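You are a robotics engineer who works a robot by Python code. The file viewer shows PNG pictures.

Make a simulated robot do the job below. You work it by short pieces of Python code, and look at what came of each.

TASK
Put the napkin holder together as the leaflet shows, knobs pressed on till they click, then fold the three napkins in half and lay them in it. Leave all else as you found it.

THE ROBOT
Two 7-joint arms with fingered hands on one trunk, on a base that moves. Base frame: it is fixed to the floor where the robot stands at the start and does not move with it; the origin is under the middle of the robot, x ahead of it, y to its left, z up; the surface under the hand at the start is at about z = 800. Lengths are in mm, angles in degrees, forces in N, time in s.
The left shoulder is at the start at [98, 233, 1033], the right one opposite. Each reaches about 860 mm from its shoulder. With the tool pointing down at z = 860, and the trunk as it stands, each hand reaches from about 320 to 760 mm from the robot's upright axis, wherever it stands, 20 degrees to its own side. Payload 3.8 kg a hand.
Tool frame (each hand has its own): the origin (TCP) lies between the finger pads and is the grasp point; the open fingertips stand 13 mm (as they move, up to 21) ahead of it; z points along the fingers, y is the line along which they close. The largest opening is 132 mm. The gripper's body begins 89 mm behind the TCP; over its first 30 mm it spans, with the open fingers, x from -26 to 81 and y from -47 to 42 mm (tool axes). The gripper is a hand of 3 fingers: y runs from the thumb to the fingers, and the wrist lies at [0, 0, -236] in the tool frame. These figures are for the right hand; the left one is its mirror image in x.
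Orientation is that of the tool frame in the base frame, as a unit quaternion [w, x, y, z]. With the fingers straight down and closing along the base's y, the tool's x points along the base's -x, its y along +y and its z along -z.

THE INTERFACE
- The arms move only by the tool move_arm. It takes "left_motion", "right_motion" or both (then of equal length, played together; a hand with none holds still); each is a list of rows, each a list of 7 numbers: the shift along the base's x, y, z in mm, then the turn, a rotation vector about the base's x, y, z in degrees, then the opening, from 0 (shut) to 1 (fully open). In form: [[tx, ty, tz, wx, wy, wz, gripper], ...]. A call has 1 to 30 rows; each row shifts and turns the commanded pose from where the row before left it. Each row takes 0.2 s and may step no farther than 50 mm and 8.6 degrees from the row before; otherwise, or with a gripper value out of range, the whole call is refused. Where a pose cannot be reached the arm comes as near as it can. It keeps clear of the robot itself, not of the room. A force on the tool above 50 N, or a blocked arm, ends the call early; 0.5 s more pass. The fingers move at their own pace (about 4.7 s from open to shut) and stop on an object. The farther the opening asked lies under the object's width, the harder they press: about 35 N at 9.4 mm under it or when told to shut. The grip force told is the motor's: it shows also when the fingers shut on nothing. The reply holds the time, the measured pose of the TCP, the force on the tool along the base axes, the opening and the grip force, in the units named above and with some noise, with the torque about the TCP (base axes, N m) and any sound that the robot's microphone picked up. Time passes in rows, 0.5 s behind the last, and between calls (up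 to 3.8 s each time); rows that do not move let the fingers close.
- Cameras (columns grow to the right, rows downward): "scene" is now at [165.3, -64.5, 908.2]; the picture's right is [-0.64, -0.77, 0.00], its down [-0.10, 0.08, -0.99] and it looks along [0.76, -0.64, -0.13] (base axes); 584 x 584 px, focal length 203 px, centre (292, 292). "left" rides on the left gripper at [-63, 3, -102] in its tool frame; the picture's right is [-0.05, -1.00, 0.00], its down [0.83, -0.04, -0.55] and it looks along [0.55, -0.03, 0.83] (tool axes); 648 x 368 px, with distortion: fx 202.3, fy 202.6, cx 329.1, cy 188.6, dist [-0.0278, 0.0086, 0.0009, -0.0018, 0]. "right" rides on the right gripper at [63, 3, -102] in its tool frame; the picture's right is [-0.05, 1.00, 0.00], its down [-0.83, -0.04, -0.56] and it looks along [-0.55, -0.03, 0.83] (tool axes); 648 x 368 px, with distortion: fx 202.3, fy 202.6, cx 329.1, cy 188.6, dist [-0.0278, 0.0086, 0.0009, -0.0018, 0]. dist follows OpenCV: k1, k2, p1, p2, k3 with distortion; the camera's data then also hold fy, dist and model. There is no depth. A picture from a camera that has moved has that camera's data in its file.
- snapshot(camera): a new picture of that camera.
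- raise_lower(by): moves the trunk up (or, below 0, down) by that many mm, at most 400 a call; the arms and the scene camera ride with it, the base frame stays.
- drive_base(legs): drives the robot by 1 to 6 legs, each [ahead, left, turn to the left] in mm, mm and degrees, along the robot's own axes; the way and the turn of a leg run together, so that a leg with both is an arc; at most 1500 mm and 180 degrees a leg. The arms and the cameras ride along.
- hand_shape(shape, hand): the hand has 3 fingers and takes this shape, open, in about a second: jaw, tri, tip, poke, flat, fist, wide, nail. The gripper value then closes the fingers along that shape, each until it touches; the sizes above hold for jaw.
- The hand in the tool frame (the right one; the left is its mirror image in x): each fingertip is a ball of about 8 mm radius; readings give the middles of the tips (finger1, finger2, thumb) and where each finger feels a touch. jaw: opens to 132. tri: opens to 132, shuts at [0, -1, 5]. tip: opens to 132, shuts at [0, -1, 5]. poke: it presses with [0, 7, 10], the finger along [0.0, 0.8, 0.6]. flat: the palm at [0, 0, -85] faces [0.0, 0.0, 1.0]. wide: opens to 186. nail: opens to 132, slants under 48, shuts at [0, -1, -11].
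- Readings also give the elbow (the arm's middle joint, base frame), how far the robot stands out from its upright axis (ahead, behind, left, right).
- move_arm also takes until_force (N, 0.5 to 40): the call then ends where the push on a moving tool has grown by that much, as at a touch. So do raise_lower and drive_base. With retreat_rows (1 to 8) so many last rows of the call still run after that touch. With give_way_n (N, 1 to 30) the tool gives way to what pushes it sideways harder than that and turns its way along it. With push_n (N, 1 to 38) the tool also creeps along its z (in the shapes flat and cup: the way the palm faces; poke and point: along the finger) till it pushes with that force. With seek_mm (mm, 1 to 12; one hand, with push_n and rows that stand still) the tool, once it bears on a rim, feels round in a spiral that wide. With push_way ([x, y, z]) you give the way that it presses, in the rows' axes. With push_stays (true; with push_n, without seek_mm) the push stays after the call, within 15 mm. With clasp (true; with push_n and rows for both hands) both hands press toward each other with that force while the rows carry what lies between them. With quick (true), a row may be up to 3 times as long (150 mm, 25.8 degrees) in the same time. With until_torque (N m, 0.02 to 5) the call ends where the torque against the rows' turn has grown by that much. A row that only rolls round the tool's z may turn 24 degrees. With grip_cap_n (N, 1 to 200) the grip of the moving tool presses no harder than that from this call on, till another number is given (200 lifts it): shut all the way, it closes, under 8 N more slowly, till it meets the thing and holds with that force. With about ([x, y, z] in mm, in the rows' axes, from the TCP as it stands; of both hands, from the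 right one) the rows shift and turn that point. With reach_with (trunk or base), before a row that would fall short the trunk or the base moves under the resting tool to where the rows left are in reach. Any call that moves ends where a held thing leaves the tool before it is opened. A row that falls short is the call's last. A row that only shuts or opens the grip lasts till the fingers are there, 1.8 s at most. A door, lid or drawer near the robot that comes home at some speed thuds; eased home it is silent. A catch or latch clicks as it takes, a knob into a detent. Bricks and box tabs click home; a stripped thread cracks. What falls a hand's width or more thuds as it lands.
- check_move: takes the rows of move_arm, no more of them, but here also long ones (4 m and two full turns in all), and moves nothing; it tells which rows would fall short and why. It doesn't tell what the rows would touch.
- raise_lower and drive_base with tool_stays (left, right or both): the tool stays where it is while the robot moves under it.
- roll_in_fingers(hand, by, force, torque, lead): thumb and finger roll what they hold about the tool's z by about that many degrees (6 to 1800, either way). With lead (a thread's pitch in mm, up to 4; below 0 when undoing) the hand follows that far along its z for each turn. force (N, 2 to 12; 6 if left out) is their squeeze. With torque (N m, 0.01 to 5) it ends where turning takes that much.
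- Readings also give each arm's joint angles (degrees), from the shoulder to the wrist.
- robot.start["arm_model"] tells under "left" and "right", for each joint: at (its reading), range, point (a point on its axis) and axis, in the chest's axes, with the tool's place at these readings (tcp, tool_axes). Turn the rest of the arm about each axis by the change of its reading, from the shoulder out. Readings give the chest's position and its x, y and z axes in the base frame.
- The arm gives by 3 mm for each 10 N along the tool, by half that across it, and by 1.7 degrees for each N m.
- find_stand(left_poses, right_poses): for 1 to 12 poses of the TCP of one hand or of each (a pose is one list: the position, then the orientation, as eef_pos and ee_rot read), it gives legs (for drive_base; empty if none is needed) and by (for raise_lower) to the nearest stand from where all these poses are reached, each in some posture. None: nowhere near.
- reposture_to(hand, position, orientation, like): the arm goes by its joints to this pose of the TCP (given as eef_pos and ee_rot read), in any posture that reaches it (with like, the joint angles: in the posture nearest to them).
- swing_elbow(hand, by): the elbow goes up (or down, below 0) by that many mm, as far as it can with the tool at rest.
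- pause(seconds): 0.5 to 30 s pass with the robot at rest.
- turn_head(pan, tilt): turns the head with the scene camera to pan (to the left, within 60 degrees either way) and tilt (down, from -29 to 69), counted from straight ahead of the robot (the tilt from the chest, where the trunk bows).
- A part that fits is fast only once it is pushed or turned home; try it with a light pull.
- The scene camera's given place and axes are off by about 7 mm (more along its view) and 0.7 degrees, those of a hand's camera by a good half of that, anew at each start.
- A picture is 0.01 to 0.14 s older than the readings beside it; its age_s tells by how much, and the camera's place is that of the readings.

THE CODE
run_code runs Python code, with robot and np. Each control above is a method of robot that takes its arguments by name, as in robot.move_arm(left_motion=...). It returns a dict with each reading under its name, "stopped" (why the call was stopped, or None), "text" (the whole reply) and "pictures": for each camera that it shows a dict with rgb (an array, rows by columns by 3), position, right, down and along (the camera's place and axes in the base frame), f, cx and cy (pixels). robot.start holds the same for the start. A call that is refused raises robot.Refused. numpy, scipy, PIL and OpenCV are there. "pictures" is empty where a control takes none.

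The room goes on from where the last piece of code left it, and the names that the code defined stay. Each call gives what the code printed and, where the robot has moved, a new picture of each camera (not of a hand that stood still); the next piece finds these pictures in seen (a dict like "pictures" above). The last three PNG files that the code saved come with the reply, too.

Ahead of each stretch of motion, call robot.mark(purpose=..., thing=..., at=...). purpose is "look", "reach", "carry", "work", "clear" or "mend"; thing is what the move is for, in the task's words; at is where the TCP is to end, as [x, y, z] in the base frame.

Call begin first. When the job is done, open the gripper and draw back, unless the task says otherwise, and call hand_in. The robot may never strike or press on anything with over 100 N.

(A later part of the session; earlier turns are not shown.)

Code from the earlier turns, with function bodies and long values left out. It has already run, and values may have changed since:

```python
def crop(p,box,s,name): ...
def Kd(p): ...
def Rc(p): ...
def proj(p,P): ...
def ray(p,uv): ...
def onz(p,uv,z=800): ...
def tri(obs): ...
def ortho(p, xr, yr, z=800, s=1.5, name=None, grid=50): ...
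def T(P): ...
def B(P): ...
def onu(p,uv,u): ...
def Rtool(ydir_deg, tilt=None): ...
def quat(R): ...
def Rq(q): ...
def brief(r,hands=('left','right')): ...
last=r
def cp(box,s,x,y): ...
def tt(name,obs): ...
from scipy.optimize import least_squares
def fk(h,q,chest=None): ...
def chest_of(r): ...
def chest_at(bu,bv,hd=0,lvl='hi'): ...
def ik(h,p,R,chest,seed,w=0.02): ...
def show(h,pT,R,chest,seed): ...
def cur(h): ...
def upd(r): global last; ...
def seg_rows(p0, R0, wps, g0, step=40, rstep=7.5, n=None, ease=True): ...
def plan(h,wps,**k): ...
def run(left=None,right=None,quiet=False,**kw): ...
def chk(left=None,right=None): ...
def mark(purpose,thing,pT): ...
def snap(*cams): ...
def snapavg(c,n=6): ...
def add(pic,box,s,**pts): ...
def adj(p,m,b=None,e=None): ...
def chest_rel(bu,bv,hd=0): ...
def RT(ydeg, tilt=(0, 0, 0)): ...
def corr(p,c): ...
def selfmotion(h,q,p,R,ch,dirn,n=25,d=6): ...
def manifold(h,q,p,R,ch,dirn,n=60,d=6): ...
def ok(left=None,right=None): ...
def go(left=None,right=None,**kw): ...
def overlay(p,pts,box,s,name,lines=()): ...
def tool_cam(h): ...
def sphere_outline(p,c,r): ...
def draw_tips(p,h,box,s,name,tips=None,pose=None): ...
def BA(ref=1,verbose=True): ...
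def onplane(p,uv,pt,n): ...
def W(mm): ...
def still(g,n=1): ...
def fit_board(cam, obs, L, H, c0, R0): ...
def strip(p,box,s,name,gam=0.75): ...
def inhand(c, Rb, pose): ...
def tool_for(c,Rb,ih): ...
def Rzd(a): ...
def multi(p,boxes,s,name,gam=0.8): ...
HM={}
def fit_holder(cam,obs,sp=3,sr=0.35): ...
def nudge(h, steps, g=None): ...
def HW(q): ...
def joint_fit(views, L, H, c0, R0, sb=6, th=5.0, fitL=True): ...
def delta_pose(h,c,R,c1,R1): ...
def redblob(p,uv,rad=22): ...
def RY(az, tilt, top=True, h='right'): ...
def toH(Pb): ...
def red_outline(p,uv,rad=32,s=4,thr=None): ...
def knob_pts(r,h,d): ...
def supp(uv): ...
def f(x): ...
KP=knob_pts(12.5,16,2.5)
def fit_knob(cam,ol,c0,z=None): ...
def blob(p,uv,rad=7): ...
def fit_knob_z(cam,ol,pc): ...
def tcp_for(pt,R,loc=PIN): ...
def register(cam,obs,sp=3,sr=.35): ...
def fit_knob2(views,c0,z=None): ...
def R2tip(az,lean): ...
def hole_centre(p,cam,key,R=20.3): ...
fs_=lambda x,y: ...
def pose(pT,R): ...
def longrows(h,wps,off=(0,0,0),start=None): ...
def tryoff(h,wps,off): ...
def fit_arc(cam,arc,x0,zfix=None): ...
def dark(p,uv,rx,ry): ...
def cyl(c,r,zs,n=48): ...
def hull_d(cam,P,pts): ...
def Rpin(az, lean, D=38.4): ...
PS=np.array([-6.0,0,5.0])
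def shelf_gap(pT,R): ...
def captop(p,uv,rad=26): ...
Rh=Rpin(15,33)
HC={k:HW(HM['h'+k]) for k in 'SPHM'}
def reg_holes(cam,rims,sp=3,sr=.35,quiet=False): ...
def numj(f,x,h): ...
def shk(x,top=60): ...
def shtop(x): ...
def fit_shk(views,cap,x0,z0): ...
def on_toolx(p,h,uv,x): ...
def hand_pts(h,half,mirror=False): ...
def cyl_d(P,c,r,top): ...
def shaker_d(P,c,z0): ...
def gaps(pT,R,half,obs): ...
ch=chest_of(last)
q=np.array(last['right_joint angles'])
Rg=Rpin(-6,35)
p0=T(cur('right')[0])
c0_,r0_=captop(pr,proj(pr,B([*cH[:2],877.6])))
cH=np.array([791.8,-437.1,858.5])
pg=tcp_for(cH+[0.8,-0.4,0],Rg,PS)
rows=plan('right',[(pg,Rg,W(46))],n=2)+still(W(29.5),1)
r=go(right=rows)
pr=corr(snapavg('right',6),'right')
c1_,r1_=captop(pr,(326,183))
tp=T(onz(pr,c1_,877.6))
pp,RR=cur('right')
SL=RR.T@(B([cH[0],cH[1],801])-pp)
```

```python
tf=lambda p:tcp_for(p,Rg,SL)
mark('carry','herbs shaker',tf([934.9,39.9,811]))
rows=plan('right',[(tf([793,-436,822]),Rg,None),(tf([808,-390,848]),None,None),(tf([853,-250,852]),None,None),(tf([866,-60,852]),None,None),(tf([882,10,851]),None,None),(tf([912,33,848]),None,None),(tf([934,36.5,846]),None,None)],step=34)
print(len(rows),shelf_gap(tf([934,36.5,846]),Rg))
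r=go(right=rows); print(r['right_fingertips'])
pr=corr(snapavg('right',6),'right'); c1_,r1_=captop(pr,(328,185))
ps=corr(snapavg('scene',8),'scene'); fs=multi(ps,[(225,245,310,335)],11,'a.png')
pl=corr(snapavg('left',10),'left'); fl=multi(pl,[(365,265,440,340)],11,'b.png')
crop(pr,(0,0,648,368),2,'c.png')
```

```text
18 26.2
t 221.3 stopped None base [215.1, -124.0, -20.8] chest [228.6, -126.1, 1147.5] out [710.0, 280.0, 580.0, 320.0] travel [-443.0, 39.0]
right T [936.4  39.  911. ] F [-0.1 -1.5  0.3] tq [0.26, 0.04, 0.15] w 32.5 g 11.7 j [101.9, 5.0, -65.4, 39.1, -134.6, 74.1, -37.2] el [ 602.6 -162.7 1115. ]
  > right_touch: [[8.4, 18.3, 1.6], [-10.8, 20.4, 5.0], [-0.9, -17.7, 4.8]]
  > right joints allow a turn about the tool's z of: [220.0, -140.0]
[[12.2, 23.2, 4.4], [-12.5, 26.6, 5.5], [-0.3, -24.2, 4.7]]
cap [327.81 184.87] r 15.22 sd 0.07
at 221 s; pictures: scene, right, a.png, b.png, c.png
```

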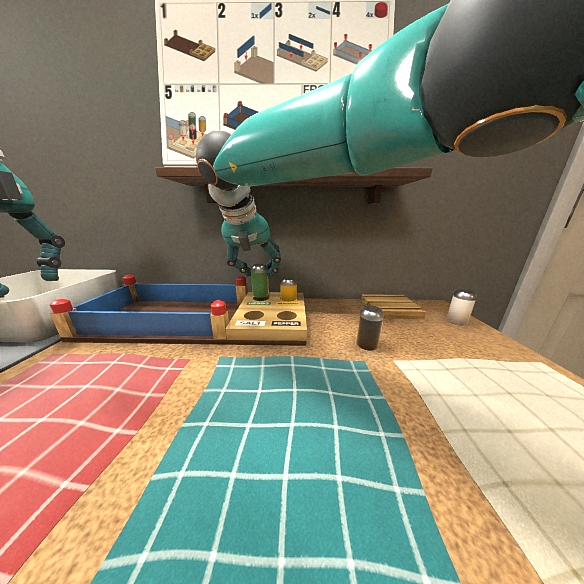

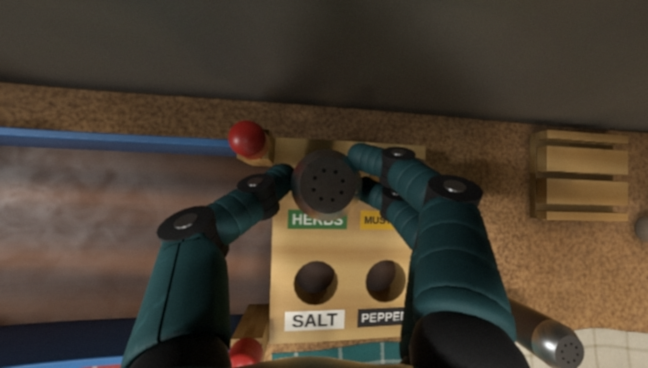

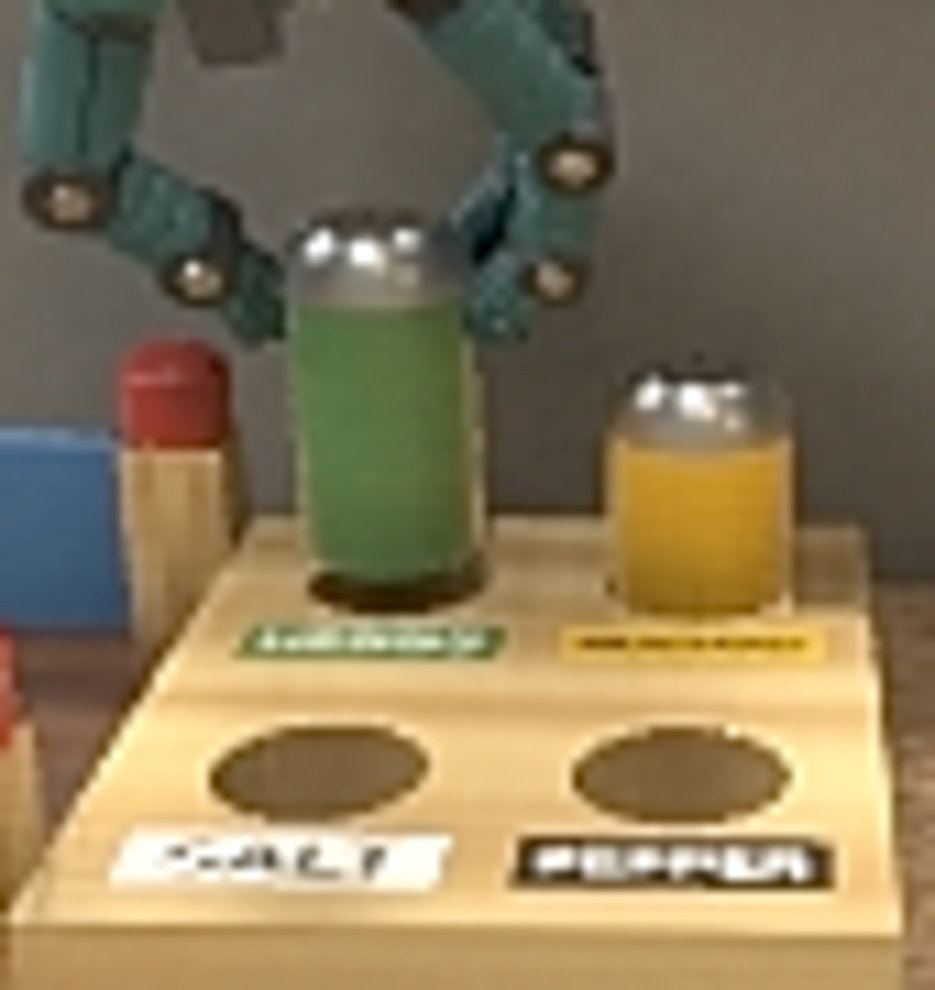

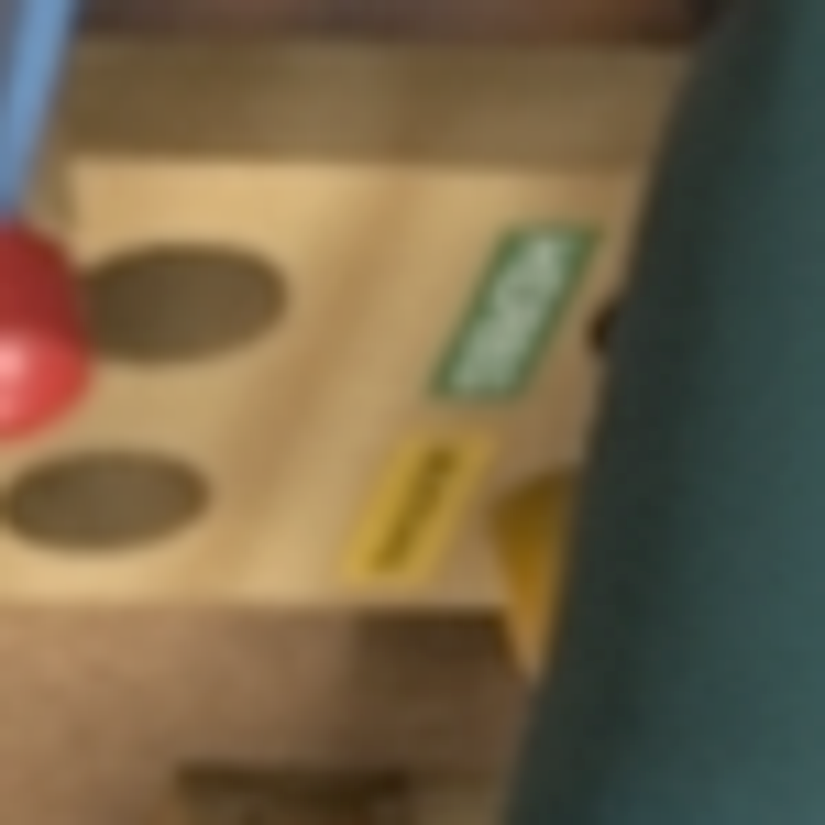

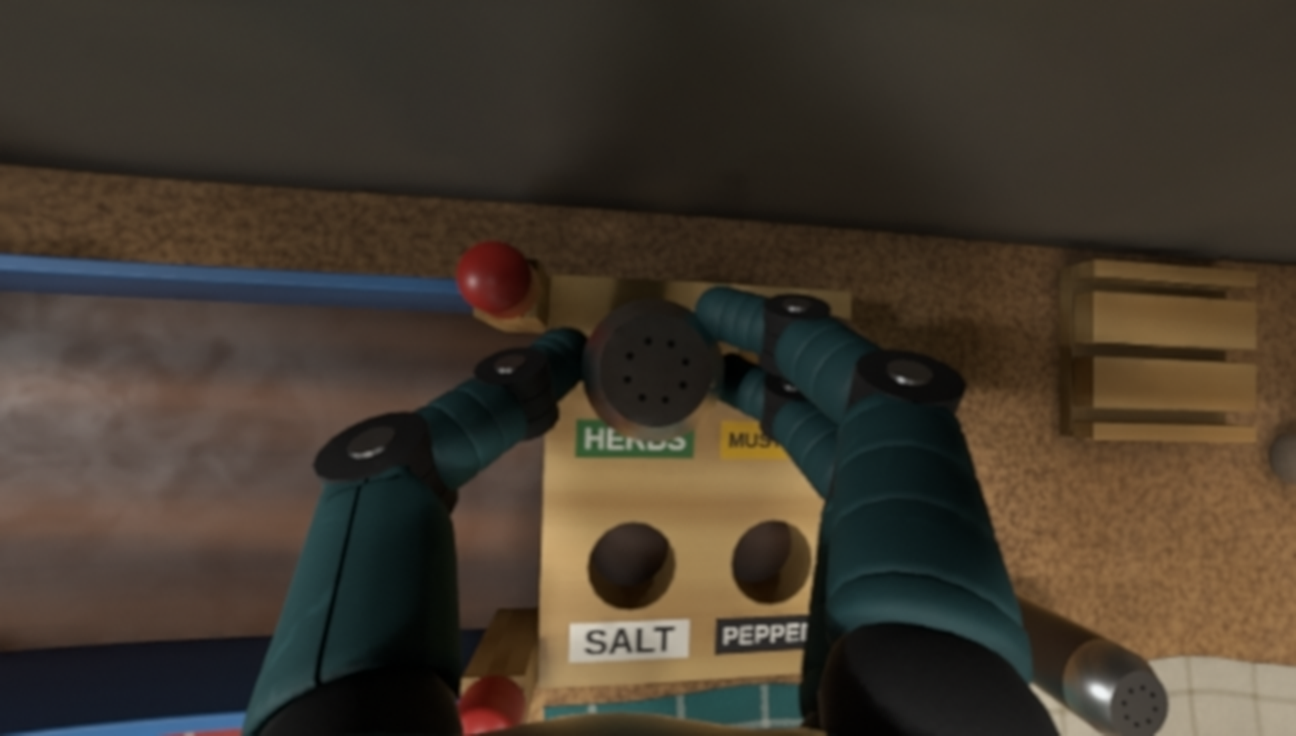

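```python
prr=reg_holes(pr,{'S':[((x/2)-.5,(y/2)-.5) for x,y in [(588,566),(633,522),(676,563),(630,608)]],'P':[((x/2)-.5,(y/2)-.5) for x,y in [(732,563),(774,520),(810,558),(769,603)]]})
psr=reg_holes(ps,{'S':[fs(*q) for q in [(208,777),(335,724),(431,768),(305,821)]],'P':[fs(*q) for q in [(571,774),(685,726),(793,775),(680,825)]],'H':[fs(*q) for q in [(306,590),(390,615),(493,578)]]})
pp,RR=cur('right'); ft=T(pp+RR@SL); dz=T(prr['position']-pr['position']); print(ft,dz)
vs=[(psr,[fs(*q) for q in [(290,320),(297,430),(305,540),(340,574),(395,583),(450,573),(486,535),(480,430),(474,350)]],.3)]
x=fit_shk(vs,(prr,c1_),ft,ft[2]+dz[2]-0.5); print('need',(HC['H']-x[:3]).round(1))
```

```text
reg [-1.8  3.8  0.2] [0.47 0.18 0.52] [-0.3  0.1 -0.   0.4  0.8  0.3  0.1  0. ]
reg [1.2 0.2 0.4] [-0.02  0.05  0.07] [ 0.   0.2 -0.   0.  -0.1  0.1 -0.   0.  -0.2  0.2 -0.2]
[932.9  37.5 846.5] [-1.8  3.8  0.2]
foot [926.8  38.4 846.2] tilt [-1.9  2.3] top [929.9  40.9 922.7] sd [3.4 0.8 0.6 0.7 2.5] [-0.1 -1.  -1.6  1.  -0.5 -0.4 -0.8 -1.1 -0.8  0.2  0.  -0.  -0.5  0.6]
need [ 8.1  1.5 -9.8]
at 221 s; pictures: none, as the robot has not moved
```

```python
fr=multi(pr,[(220,112,300,175),(405,132,440,160),(288,255,345,310),(360,255,412,308)],7,'a.png',gam=.55)
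fs2=multi(ps,[(245,258,305,308)],20,'b.png')
print(proj(prr,B(HW(HM['bBR']))),proj(prr,B([963,92.5,879])))
```

```text
[426.32376933 147.38572761] [251.95146633 139.00539262]
at 221 s; pictures: a.png, b.png
```

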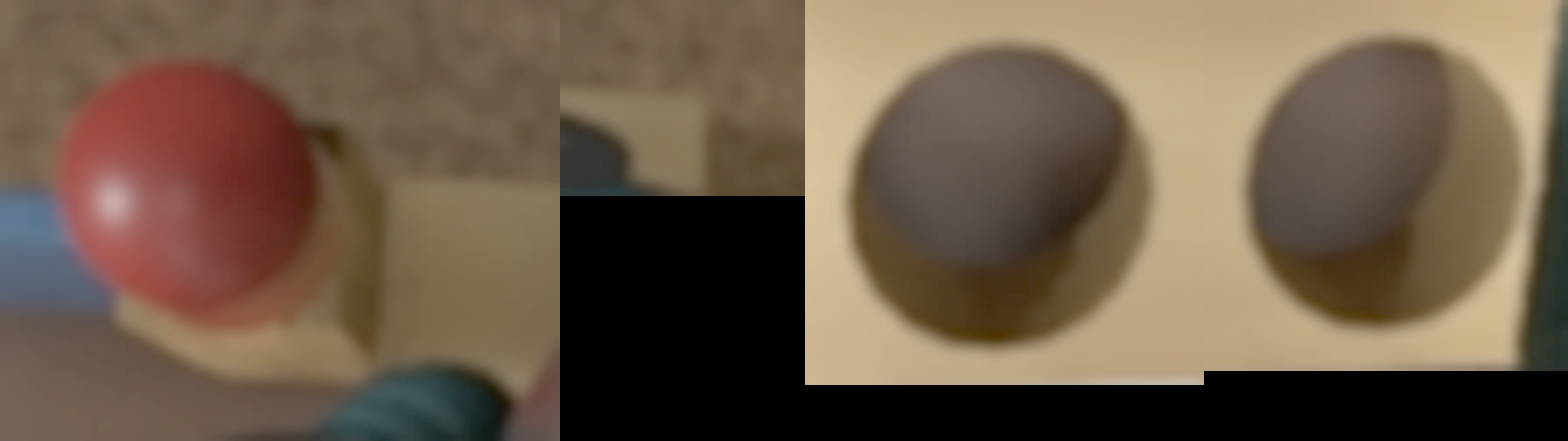

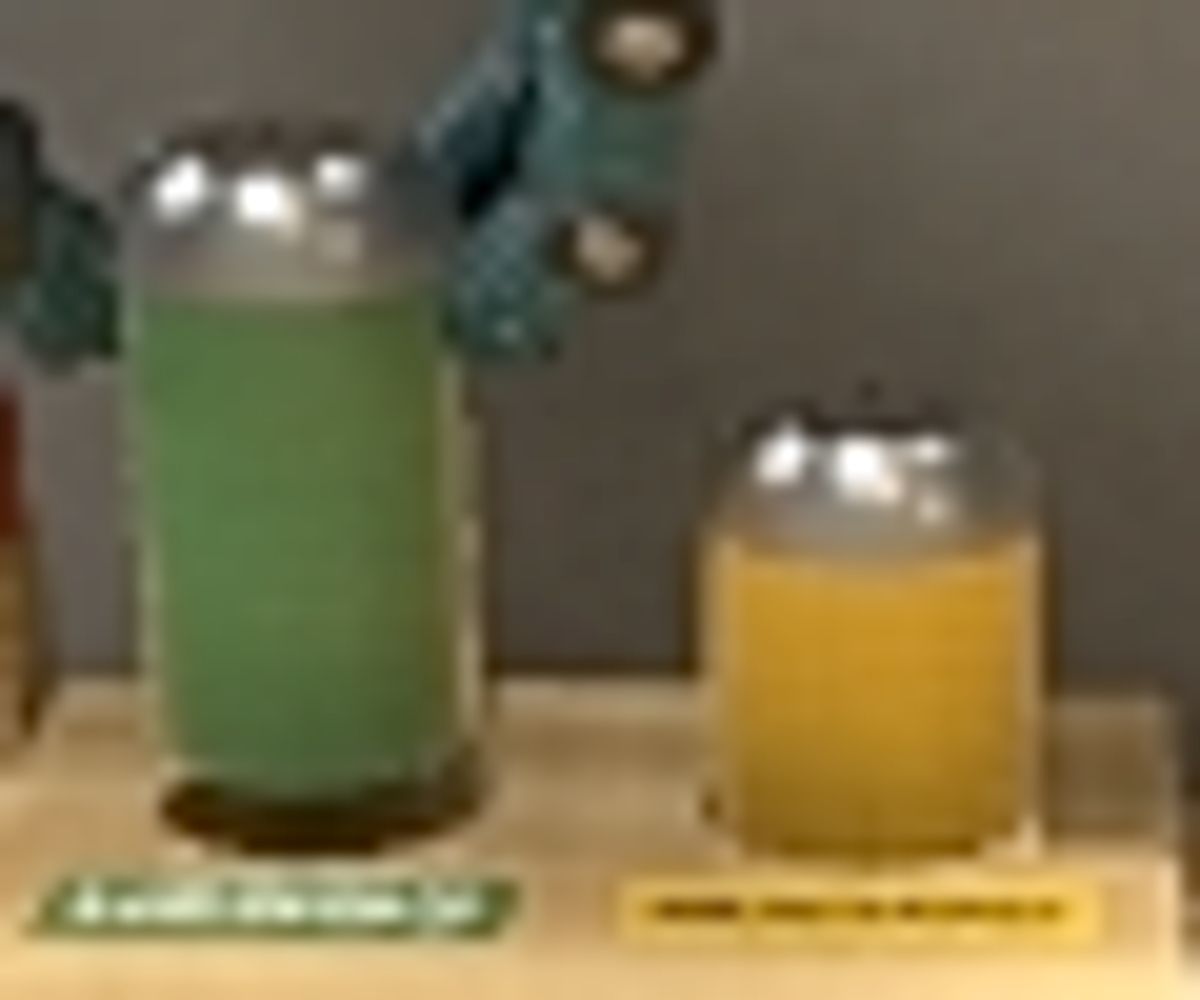

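```python
def reg_all(cam,hulls,points,sp=3,sr=.3):
    def f(x):
        cm=adj(cam,np.zeros(6),None,x)
        return np.r_[np.concatenate([hull_d(cm,P,pts)/.3 for P,pts in hulls]+[(proj(cm,B(P))-uv)/.6 for P,uv in points]),x[:3]/sp,x[3:]/sr]
    s=least_squares(f,np.zeros(6),loss='soft_l1',f_scale=2,jac=lambda x:numj(f,x,[.2,.2,.2,.03,.03,.03]))
    print('reg',T(s.x[:3]),s.x[3:].round(2),s.fun[:-6].round(1)); return adj(cam,np.zeros(6),None,s.x)
rim=lambda k:cyl(HC[k],20.7,[836.2],96)
prr=reg_all(pr,[(rim('S'),[fr(*q) for q in [(846,205),(895,90),(1005,42),(1105,85),(1154,190),(1105,300),(995,349),(890,305)]]),(rim('P'),[fr(*q) for q in [(1247,190),(1290,75),(1395,36),(1490,85),(1523,180),(1475,283),(1375,327),(1280,280)]]),
   (KP+HW(HM['BR']),[fr(*q) for q in [(57,178),(95,92),(185,58),(275,98),(100,270)]])],[(HW(HM['bBR']),fr(707,93)),(HW(HM['BR_fl']),fr(115,320))])
dz=T(prr['position']-pr['position'])
print('top',T(onz(prr,c1_,922.5)))
vs=[(psr,[fs2(*q) for q in [(122,330),(133,520),(148,740),(220,790),(305,800),(400,787),(478,725),(472,550),(463,380)]],.3)]
x=fit_shk(vs,(prr,c1_),ft,ft[2]+dz[2]-0.5); print('need',(HC['H']-x[:3]).round(1))
```

```text
reg [-1.7  1.1 -3.8] [ 0.69  0.38 -0.35] [ 1.7  0.7 -1.2  0.6 -1.4  0.6  1.2  3.3  1.9  0.6  3.2  3.9  1.   0.2
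 -1.4  0.8 -1.  -1.2 -0.6  1.3  0.3  1.2 -1.8 -0.2  0.6]
top [929.2  38.9 922.5]
foot [932.3  40.9 844.6] tilt [ 1.5 -2.3] top [929.2  38.9 921.1] sd [4.5 1.  1.  0.9 3.4] [-2.4 -2.  -1.2  0.6  0.6  0.4 -2.  -1.4 -0.3 -0.4 -0.   3.   0.4 -0.6]
need [ 2.6 -1.1 -8.2]
at 221 s; pictures: none, as the robot has not moved
```

```python
rows=nudge('right',[(2.7,-0.6,-3),(0,0,-4),(0,0,-6),(0,0,-10),(0,0,-8),(0,0,-5)])
r=run(right=rows,until_force=3.2); print(r['right_fingertips'])
pr=corr(snapavg('right',4),'right'); c1_,r1_=captop(pr,(327,185))
ps=corr(snapavg('scene',6),'scene'); fs=multi(ps,[(225,245,310,335)],11,'a.png')
```

```text
t 223.8 stopped stopped in row 6 (right hand): the force on the tool changed by as much as was asked; the commanded pose now lies on the row's line, as far along as the tool got base [215.1, -124.0, -20.8] chest [228.5, -125.9, 1147.5] out [720.0, 280.0, 580.0, 320.0] travel [-443.0, 38.0]
right T [940.2  37.6 877.2] F [ 0.6 -1.6  2.7] tq [0.3, 0.07, 0.16] w 32.7 g 11.3 j [99.8, 2.5, -66.9, 34.2, -135.4, 69.5, -37.6] el [ 597.1 -153.  1100.3]
  > right_touch: [[10.4, 17.4, 2.1], [-11.0, 19.8, 4.8], [-1.5, -18.3, 4.2]]
  > right joints allow a turn about the tool's z of: [220.0, -140.0]
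  > stopped in row 6 (right hand): the force on the tool changed by as much as was asked; the commanded pose now lies on the row's line, as far along as the tool got
[[12.2, 23.2, 4.4], [-12.5, 26.6, 5.5], [-0.3, -24.2, 4.7]]
cap [327.93 184.38] r 15.29 sd 0.07
at 224 s; pictures: scene, right, a.png
```

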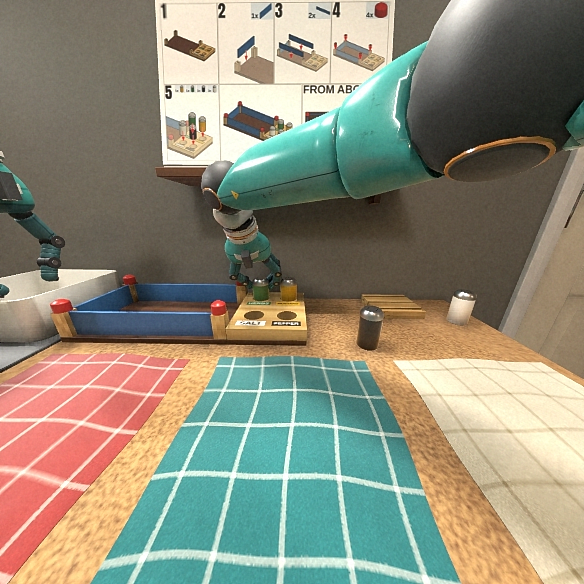

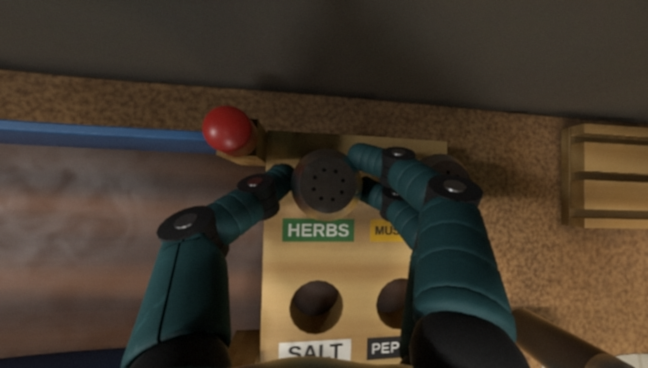

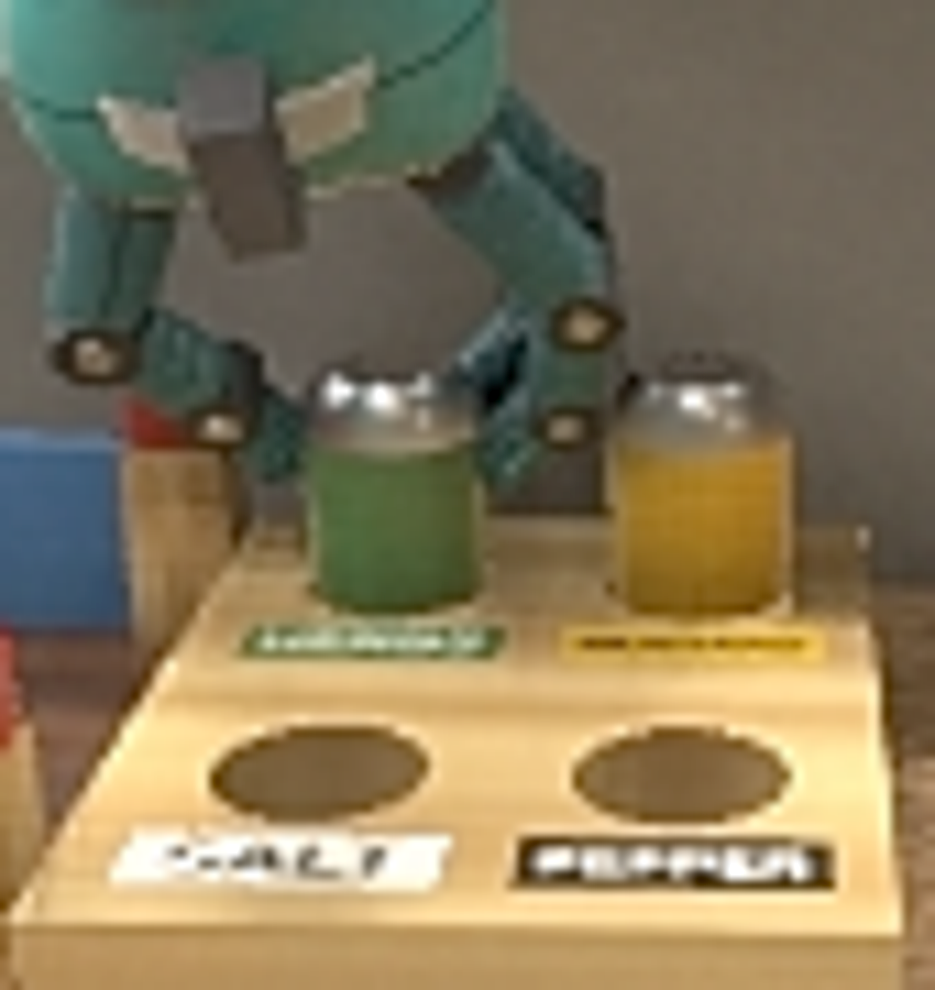

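```python
FRk=lambda P:np.minimum(cyl_d(P,(797.6,94.5),12.5,881),cyl_d(P,(797.6,94.5),17,863))
sh_=lambda k:(lambda P:shaker_d(P,HC[k],811))
for az in (-15,-6,5,15):
    R=Rpin(az,35)
    p=tcp_for([*HC['S'][:2],868],R,PS); print(az,'salt hole',gaps(p,R,30,{'FR':FRk,'P':sh_('P'),'H':sh_('H')}),end='  ')
    p=tcp_for([*HC['P'][:2],868],R,PS); print('pepper hole',gaps(p,R,30,{'S':sh_('S'),'M':sh_('M')}))
```

```text
-15 salt hole {'FR': 11.7, 'P': 9.6, 'H': 60.9}  pepper hole {'S': -3.5, 'M': 60.3}
-6 salt hole {'FR': 6.6, 'P': 5.5, 'H': 55.9}  pepper hole {'S': 1.3, 'M': 55.4}
5 salt hole {'FR': 2.7, 'P': 1.6, 'H': 50.1}  pepper hole {'S': 6.9, 'M': 49.6}
15 salt hole {'FR': 2.1, 'P': -0.5, 'H': 45.4}  pepper hole {'S': 11.7, 'M': 44.8}
at 224 s; pictures: none, as the robot has not moved
```

```python
mark('clear','herbs shaker',[915,35,915])
r=run(right=still(W(43),1),quiet=True)
p0=T(cur('right')[0])
rows=plan('right',[(p0+[-4,0.5,18],Rg,W(44)),(p0+[-18,0,40],None,W(50))],step=20)
r=go(right=rows,quiet=True)
Rg=Rpin(-12,35); cS=np.array([884.0,-427.8,858.5]); pg=tcp_for(cS,Rg,PS)
mark('reach','salt shaker',pg)
rows=plan('right',[([885,-60,925],Rpin(-7,35),W(58)),([868,-360,920],Rg,W(58)),(pg+[-10,4,36],Rg,W(58)),(pg+[-3,0,12],None,W(54))],step=46)
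r=go(right=rows)
pr=corr(snapavg('right',6),'right'); c0_,r0_=captop(pr,proj(pr,B([*cS[:2],877.6]))); cS[:2]=T(onz(pr,c0_,877.6))[:2]; print(cS)
```

```text
t 229.3 stopped None base [215.2, -124.0, -20.8] chest [228.5, -125.9, 1147.9] out [660.0, 280.0, 580.0, 560.0] travel [-443.0, 38.0]
right T [ 883.6 -426.8  878.1] F [ 0.4 -1.6  1.5] tq [0.29, 0.12, 0.14] w 53.4 g 0.2 j [70.0, 72.7, -57.9, 91.8, -125.4, 60.8, -46.1] el [ 491.9 -534.9 1114. ]
  > right joints allow a turn about the tool's z of: [260.0, -130.0]
cap [324.06 180.97] r 13.65 sd 0.06
[ 882.1 -428.1  858.5]
at 229 s; pictures: scene, right
```

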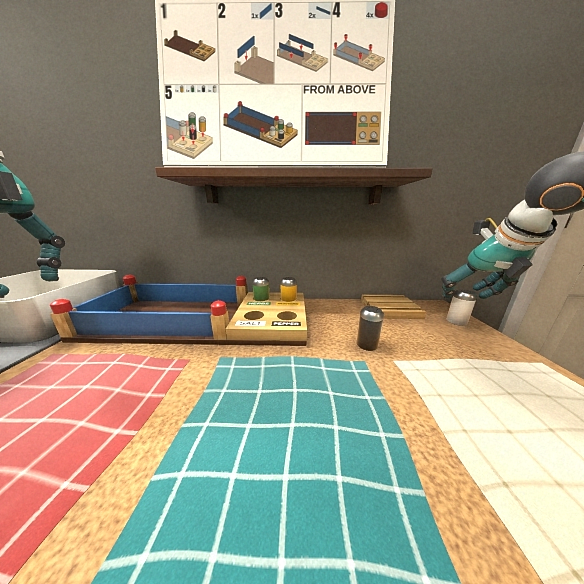

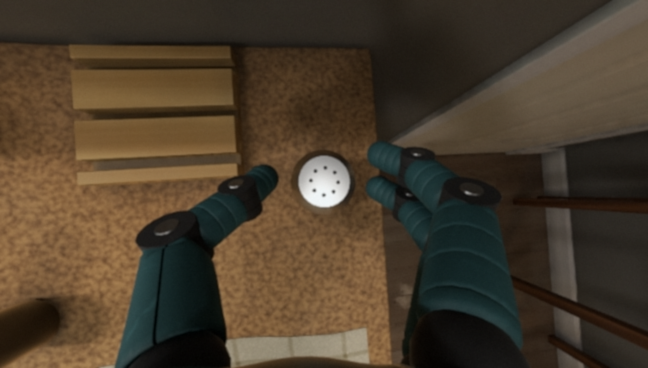

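```python
pg=tcp_for(cS+[0.8,0,0],Rg,PS)
rows=plan('right',[(pg,Rg,W(46))],n=2)+still(W(29.5),1)
r=go(right=rows); print(r['right_fingertips'])
pr=corr(snapavg('right',6),'right'); c1_,r1_=captop(pr,(326,183)); tp=T(onz(pr,c1_,877.6)); print(tp)
pp,RR=cur('right'); SL=RR.T@(B([cS[0],cS[1],801])-pp); print(SL)
assert r['right_grasp_force']>6 and all(t is not None for t in r['right_touch'][1:])
mark('carry','salt shaker',tf([839.3,40.7,811]))
rows=plan('right',[(tf([881,-427,824]),Rg,None),(tf([872,-385,849]),None,None),(tf([862,-180,852]),None,None),(tf([846,-5,850]),None,None),(tf([840,38,846]),None,None)],step=36)
r=go(right=rows); print(r['right_fingertips'])
pr=corr(snapavg('right',6),'right'); c1_,r1_=captop(pr,(328,185))
ps=corr(snapavg('scene',8),'scene'); fs=multi(ps,[(225,262,310,335)],12,'a.png')
pl=corr(snapavg('left',10),'left'); fl=multi(pl,[(350,270,425,345)],11,'b.png')
crop(pr,(0,0,648,368),2,'c.png')
```

```text
t 231.2 stopped None base [215.1, -124.0, -20.8] chest [228.3, -126.0, 1147.9] out [660.0, 280.0, 580.0, 560.0] travel [-443.0, 38.0]
right T [ 884.5 -426.6  866.5] F [ 0.4 -1.9  2. ] tq [0.34, 0.08, 0.17] w 33.8 g 13.8 j [69.5, 71.5, -58.4, 90.5, -126.2, 60.6, -45.7] el [ 494.9 -531.5 1108. ]
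  > right_touch: [[8.8, 17.9, 1.7], [-10.1, 20.2, 4.6], [-1.0, -18.2, 4.1]]
  > right joints allow a turn about the tool's z of: [260.0, -140.0]
[[12.4, 21.6, 3.9], [-11.9, 24.9, 5.3], [0.1, -24.2, 2.9]]
cap [326.64 183.41] r 15.22 sd 0.07
[ 881.  -428.   877.6]
[-38.07738847  -7.75523509  52.80243253]
t 234.8 stopped None base [215.1, -124.0, -20.8] chest [228.3, -126.2, 1147.9] out [620.0, 280.0, 580.0, 310.0] travel [-443.0, 38.0]
right T [842.4  39.6 910.3] F [ 0.  -2.1 -0.1] tq [0.33, -0.01, 0.18] w 32.9 g 12.4 j [97.1, 12.3, -67.9, 70.7, -137.9, 92.5, -14.7] el [ 613.4 -208.1 1099. ]
  > right_touch: [[9.7, 17.2, 2.0], [-9.6, 20.7, 4.6], [-0.1, -18.3, 4.5]]
  > right joints allow a turn about the tool's z of: [200.0, -170.0]
[[11.3, 23.3, 4.8], [-11.9, 24.9, 5.3], [0.2, -25.6, 3.2]]
cap [325.95 183.03] r 15.11 sd 0.08
at 235 s; pictures: scene, right, a.png, b.png, c.png
```

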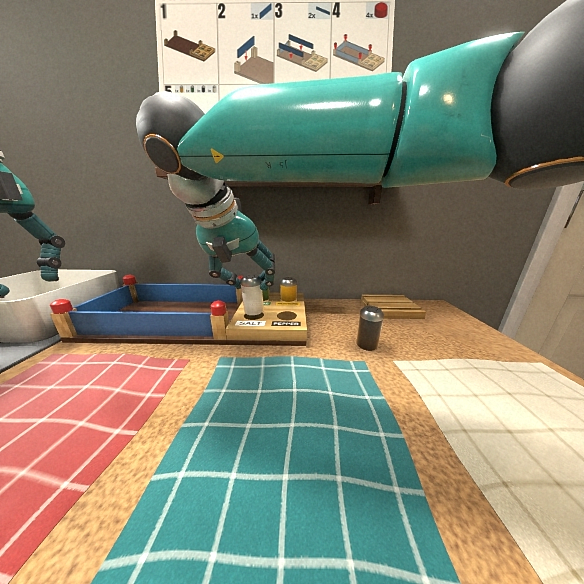

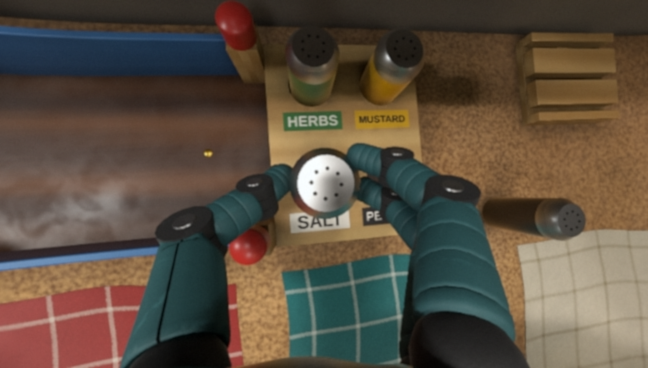

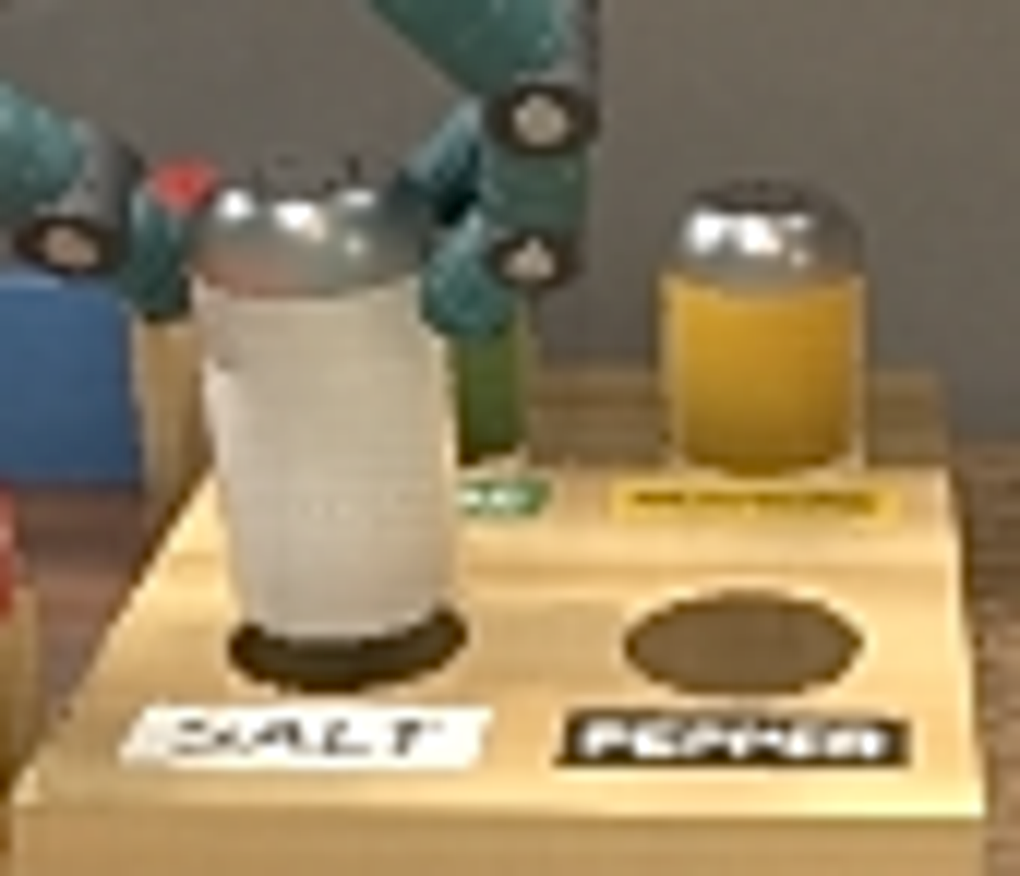

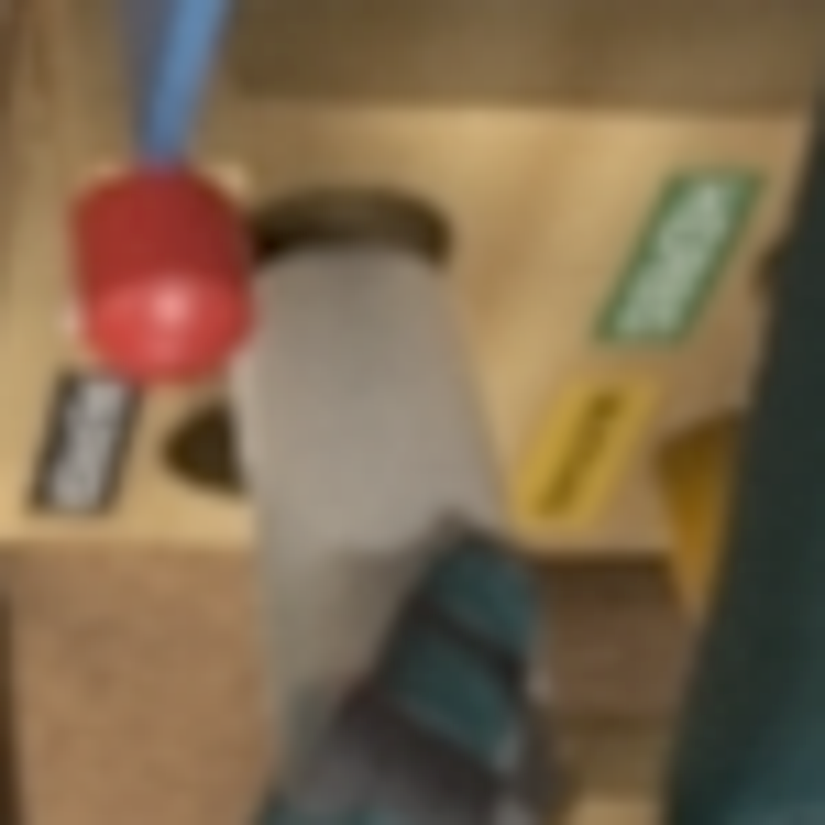

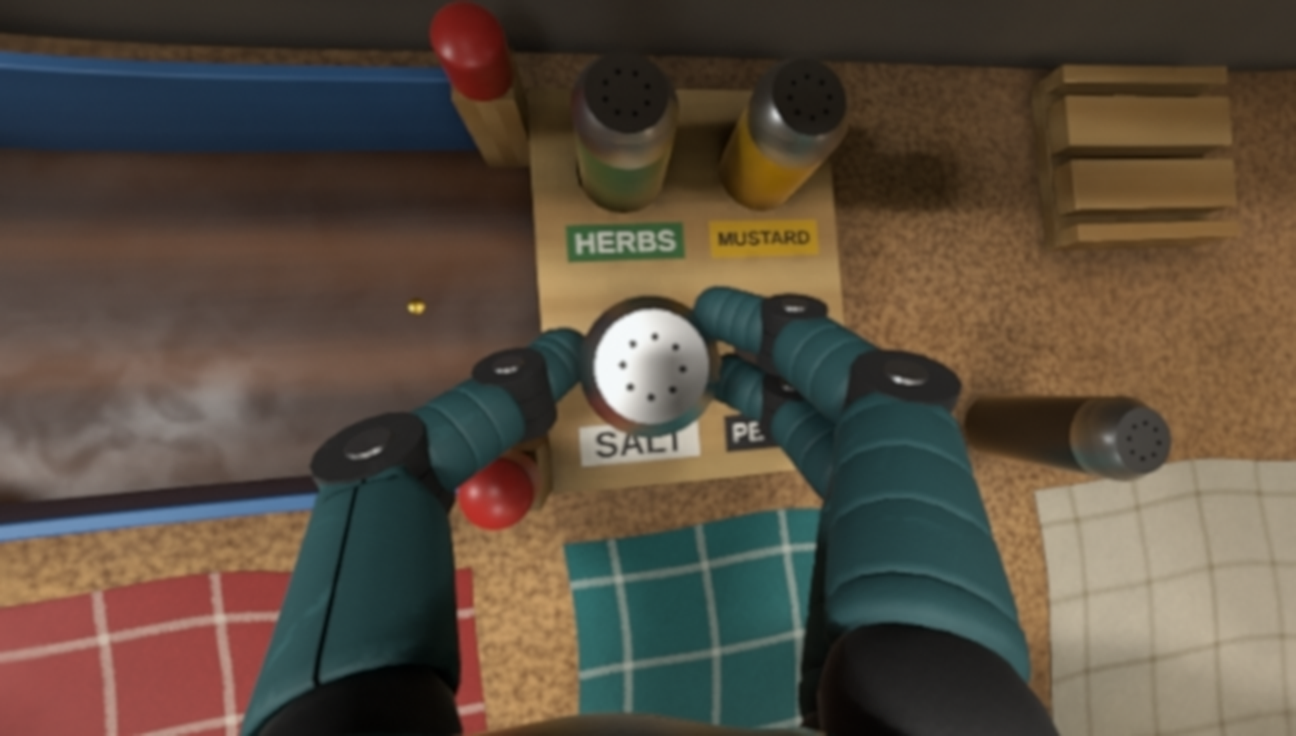

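```python
psr=reg_holes(ps,{'S':[fs(*q) for q in [(226,652),(260,682),(335,693),(420,676),(470,632)]],'P':[fs(*q) for q in [(622,645),(745,591),(866,644),(742,697)]]})
plr=reg_holes(pl,{'S':[fl(*q) for q in [(270,205),(350,186),(430,203),(453,240)]],'P':[fl(*q) for q in [(163,455),(190,418),(200,485)]],'H':[fl(757,280)],'M':[fl(658,462)]})
pp,RR=cur('right'); ft=T(pp+RR@SL); print(ft)
vs=[(psr,[fs(*q) for q in [(192,300),(208,440),(232,600),(275,632),(335,640),(400,628),(455,585),(455,480)]],.3),(plr,[fl(*q) for q in [(260,275),(300,251),(355,242),(410,252),(440,280),(470,380),(500,500),(238,400),(255,520),(272,650)]],.3)]
x=fit_shk(vs,None,ft,ft[2]-1); print('need',(HC['S']-x[:3]).round(1))
```

```text
reg [ 0.6  0.3 -0.6] [-0.12 -0.03  0.09] [-0.   0.   0.   0.1 -0.  -0.2  0.2 -0.2  0. ]
reg [ 0.3  2.4 -1.8] [ 0.02  0.2  -0.27] [ 0.2 -0.   0.   0.5 -0.1  0.   0.4  0.   0.3]
[840.7  37.9 844.8]
foot [838.   40.2 845.4] tilt [-2.5 -1.1] top [836.5  43.6 921.9] sd [0.5 0.4 0.3 0.8 0.9] [ 0.  -0.8 -0.2  1.1  0.4  0.1  0.6 -1.5  1.5 -0.3 -1.  -1.2  1.1  0.9
  0.4  0.4  0.2 -0.4  2.  -0.6 -0.3]
need [ 1.3  0.5 -9.4]
at 235 s; pictures: none, as the robot has not moved
```

```python
rows=nudge('right',[(1.4,0,-4),(0,0,-7),(0,0,-10),(0,0,-9),(0,0,-6)])
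r=run(right=rows,until_force=3.2); print(r['right_fingertips'])
ps=corr(snapavg('scene',6),'scene'); fs=multi(ps,[(225,262,310,335)],12,'a.png')
```

```text
t 237.1 stopped stopped in row 5 (right hand): the force on the tool changed by as much as was asked; the commanded pose now lies on the row's line, as far along as the tool got base [215.1, -124.0, -20.8] chest [228.3, -126.0, 1147.9] out [620.0, 280.0, 580.0, 310.0] travel [-443.0, 38.0]
right T [844.   39.4 877.6] F [ 0.3 -1.9  1.4] tq [0.31, 0.01, 0.17] w 32.9 g 12.8 j [94.8, 11.2, -70.1, 68.7, -139.5, 89.3, -13.9] el [ 609.4 -207.2 1082.9]
  > right_touch: [[9.5, 18.0, 2.2], [-10.3, 20.6, 5.2], [-0.9, -18.9, 3.3]]
  > right joints allow a turn about the tool's z of: [200.0, -170.0]
  > stopped in row 5 (right hand): the force on the tool changed by as much as was asked; the commanded pose now lies on the row's line, as far along as the tool got
[[11.3, 23.3, 4.8], [-11.9, 24.9, 5.3], [0.2, -25.6, 3.2]]
at 237 s; pictures: scene, right, a.png
```

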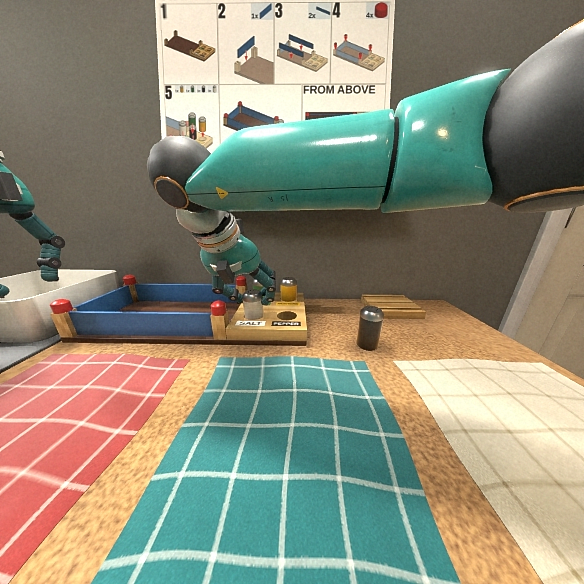

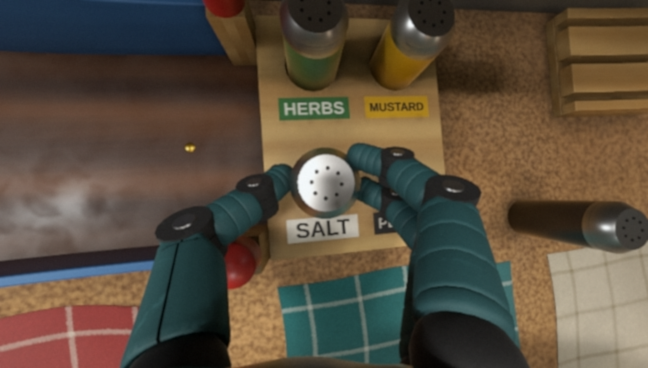

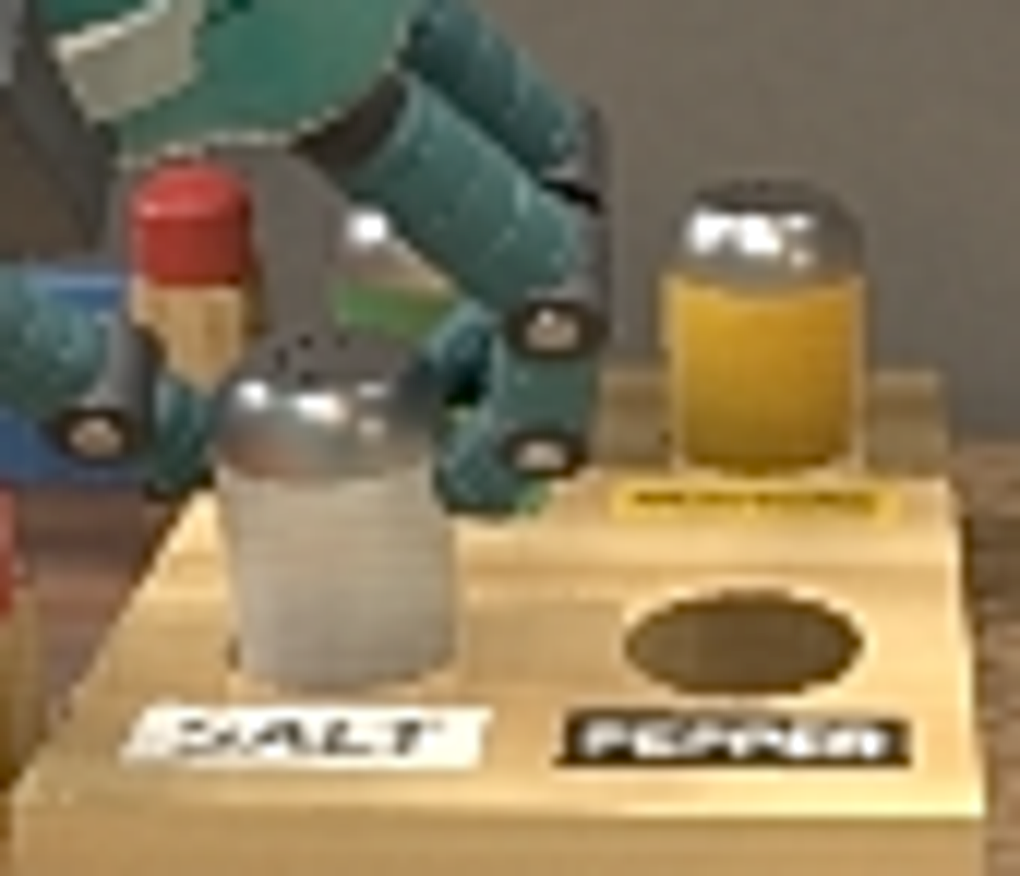

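```python
mark('clear','salt shaker',[830,35,917])
r=run(right=still(W(44),1),quiet=True)
p0=T(cur('right')[0])
rows=plan('right',[(p0+[-4,0,18],Rg,W(45)),(p0+[-12,-3,40],None,W(52))],step=20)
r=go(right=rows,quiet=True)
Rg=Rpin(15,35); cP=np.array([787.8,-184.7,858.5]); pg=tcp_for(cP,Rg,PS)
mark('reach','pepper shaker',pg)
rows=plan('right',[([810,-50,922],Rpin(0,35),W(58)),([785,-160,918],Rg,W(58)),(pg+[-8,0,34],Rg,W(58)),(pg+[-3,0,12],None,W(54))],step=42)
r=go(right=rows)
pr=corr(snapavg('right',6),'right'); c0_,r0_=captop(pr,proj(pr,B([*cP[:2],877.6]))); cP[:2]=T(onz(pr,c0_,877.6))[:2]; print(cP)
```

```text
t 241.8 stopped None base [215.2, -124.0, -20.8] chest [228.3, -125.8, 1148.3] out [580.0, 280.0, 580.0, 510.0] travel [-443.0, 38.0]
right T [ 786.1 -182.9  878.2] F [-0.5 -1.7  1. ] tq [0.19, -0.04, 0.15] w 53.4 g 0.1 j [75.8, 60.7, -64.5, 118.2, -134.2, 71.7, -37.8] el [ 539.7 -486.1 1092.9]
  > right joints allow a turn about the tool's z of: [260.0, -190.0]
cap [327.59 175.6 ] r 13.45 sd 0.08
[ 788.8 -185.5  858.5]
at 242 s; pictures: scene, right
```

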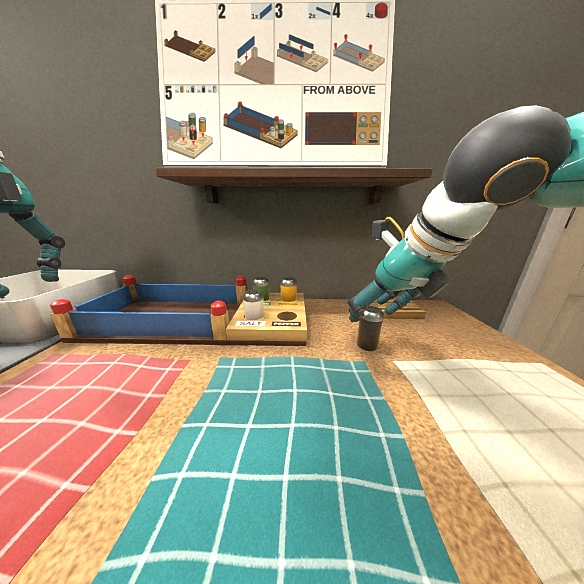

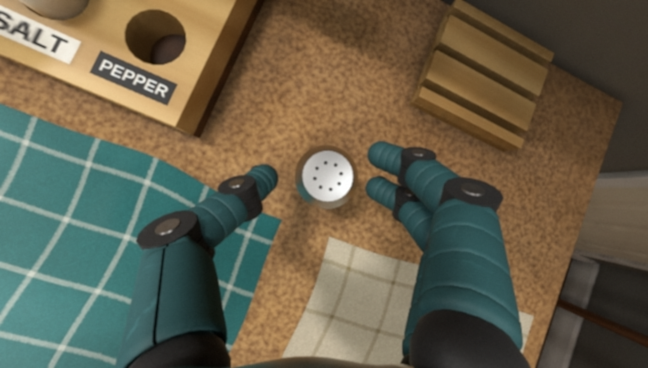

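```python
pg=tcp_for(cP+[0.8,0.2,-1],Rg,PS)
rows=plan('right',[(pg,Rg,W(46))],n=2)+still(W(29.5),1)
r=go(right=rows); print(r['right_fingertips'])
pr=corr(snapavg('right',6),'right'); c1_,r1_=captop(pr,(326,183)); tp=T(onz(pr,c1_,877.6)); print(tp)
pp,RR=cur('right'); SL=RR.T@(B([cP[0],cP[1],800.5])-pp); print(SL)
assert r['right_grasp_force']>6 and all(t is not None for t in r['right_touch'][1:])
mark('carry','pepper shaker',tf([839.3,-28.2,811]))
rows=plan('right',[(tf([790,-182,824]),Rg,None),(tf([800,-140,849]),None,None),(tf([828,-62,850]),None,None),(tf([840,-31,846]),None,None)],step=30)
r=go(right=rows); print(r['right_fingertips'])
pr=corr(snapavg('right',6),'right'); c1_,r1_=captop(pr,(328,185))
ps=corr(snapavg('scene',8),'scene'); fs=multi(ps,[(230,262,315,335)],12,'a.png')
pl=corr(snapavg('left',10),'left'); fl=multi(pl,[(345,280,420,360)],11,'b.png')
crop(pr,(0,0,648,368),2,'c.png')
```

```text
t 243.6 stopped None base [215.1, -124.0, -20.8] chest [228.1, -125.9, 1148.3] out [580.0, 280.0, 580.0, 510.0] travel [-443.0, 38.0]
right T [ 791.3 -183.8  864.6] F [ 0.1 -1.9  0.8] tq [0.24, -0.01, 0.18] w 32.9 g 12.1 j [74.4, 60.1, -65.1, 116.6, -135.9, 69.6, -38.4] el [ 538.3 -485.4 1084.9]
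  > right_touch: [[8.8, 18.1, 3.1], [-11.1, 20.0, 5.9], [-1.7, -19.2, 4.3]]
  > right joints allow a turn about the tool's z of: [260.0, -190.0]
[[12.5, 22.2, 5.5], [-11.2, 24.8, 4.4], [0.9, -24.7, 3.2]]
cap [326.49 184.14] r 15.27 sd 0.08
[ 788.  -186.7  877.6]
[-38.11561174  -8.76436592  50.87581985]
t 245.6 stopped None base [215.1, -124.0, -20.8] chest [228.2, -125.9, 1148.3] out [630.0, 280.0, 580.0, 360.0] travel [-443.0, 38.0]
right T [842.5 -29.2 909.9] F [-0.6 -1.8  0.1] tq [0.21, -0.04, 0.16] w 31.9 g 10.0 j [89.4, 34.4, -66.2, 94.1, -133.1, 78.2, -37.9] el [ 612.6 -340.4 1093. ]
  > right_touch: [[9.5, 16.7, 2.6], [-11.0, 19.7, 5.7], [-2.2, -19.7, 4.5]]
  > right joints allow a turn about the tool's z of: [240.0, -170.0]
[[12.2, 23.0, 4.9], [-12.3, 25.1, 5.9], [0.9, -24.7, 3.2]]
cap [325.73 183.93] r 15.18 sd 0.06
at 246 s; pictures: scene, right, a.png, b.png, c.png
```

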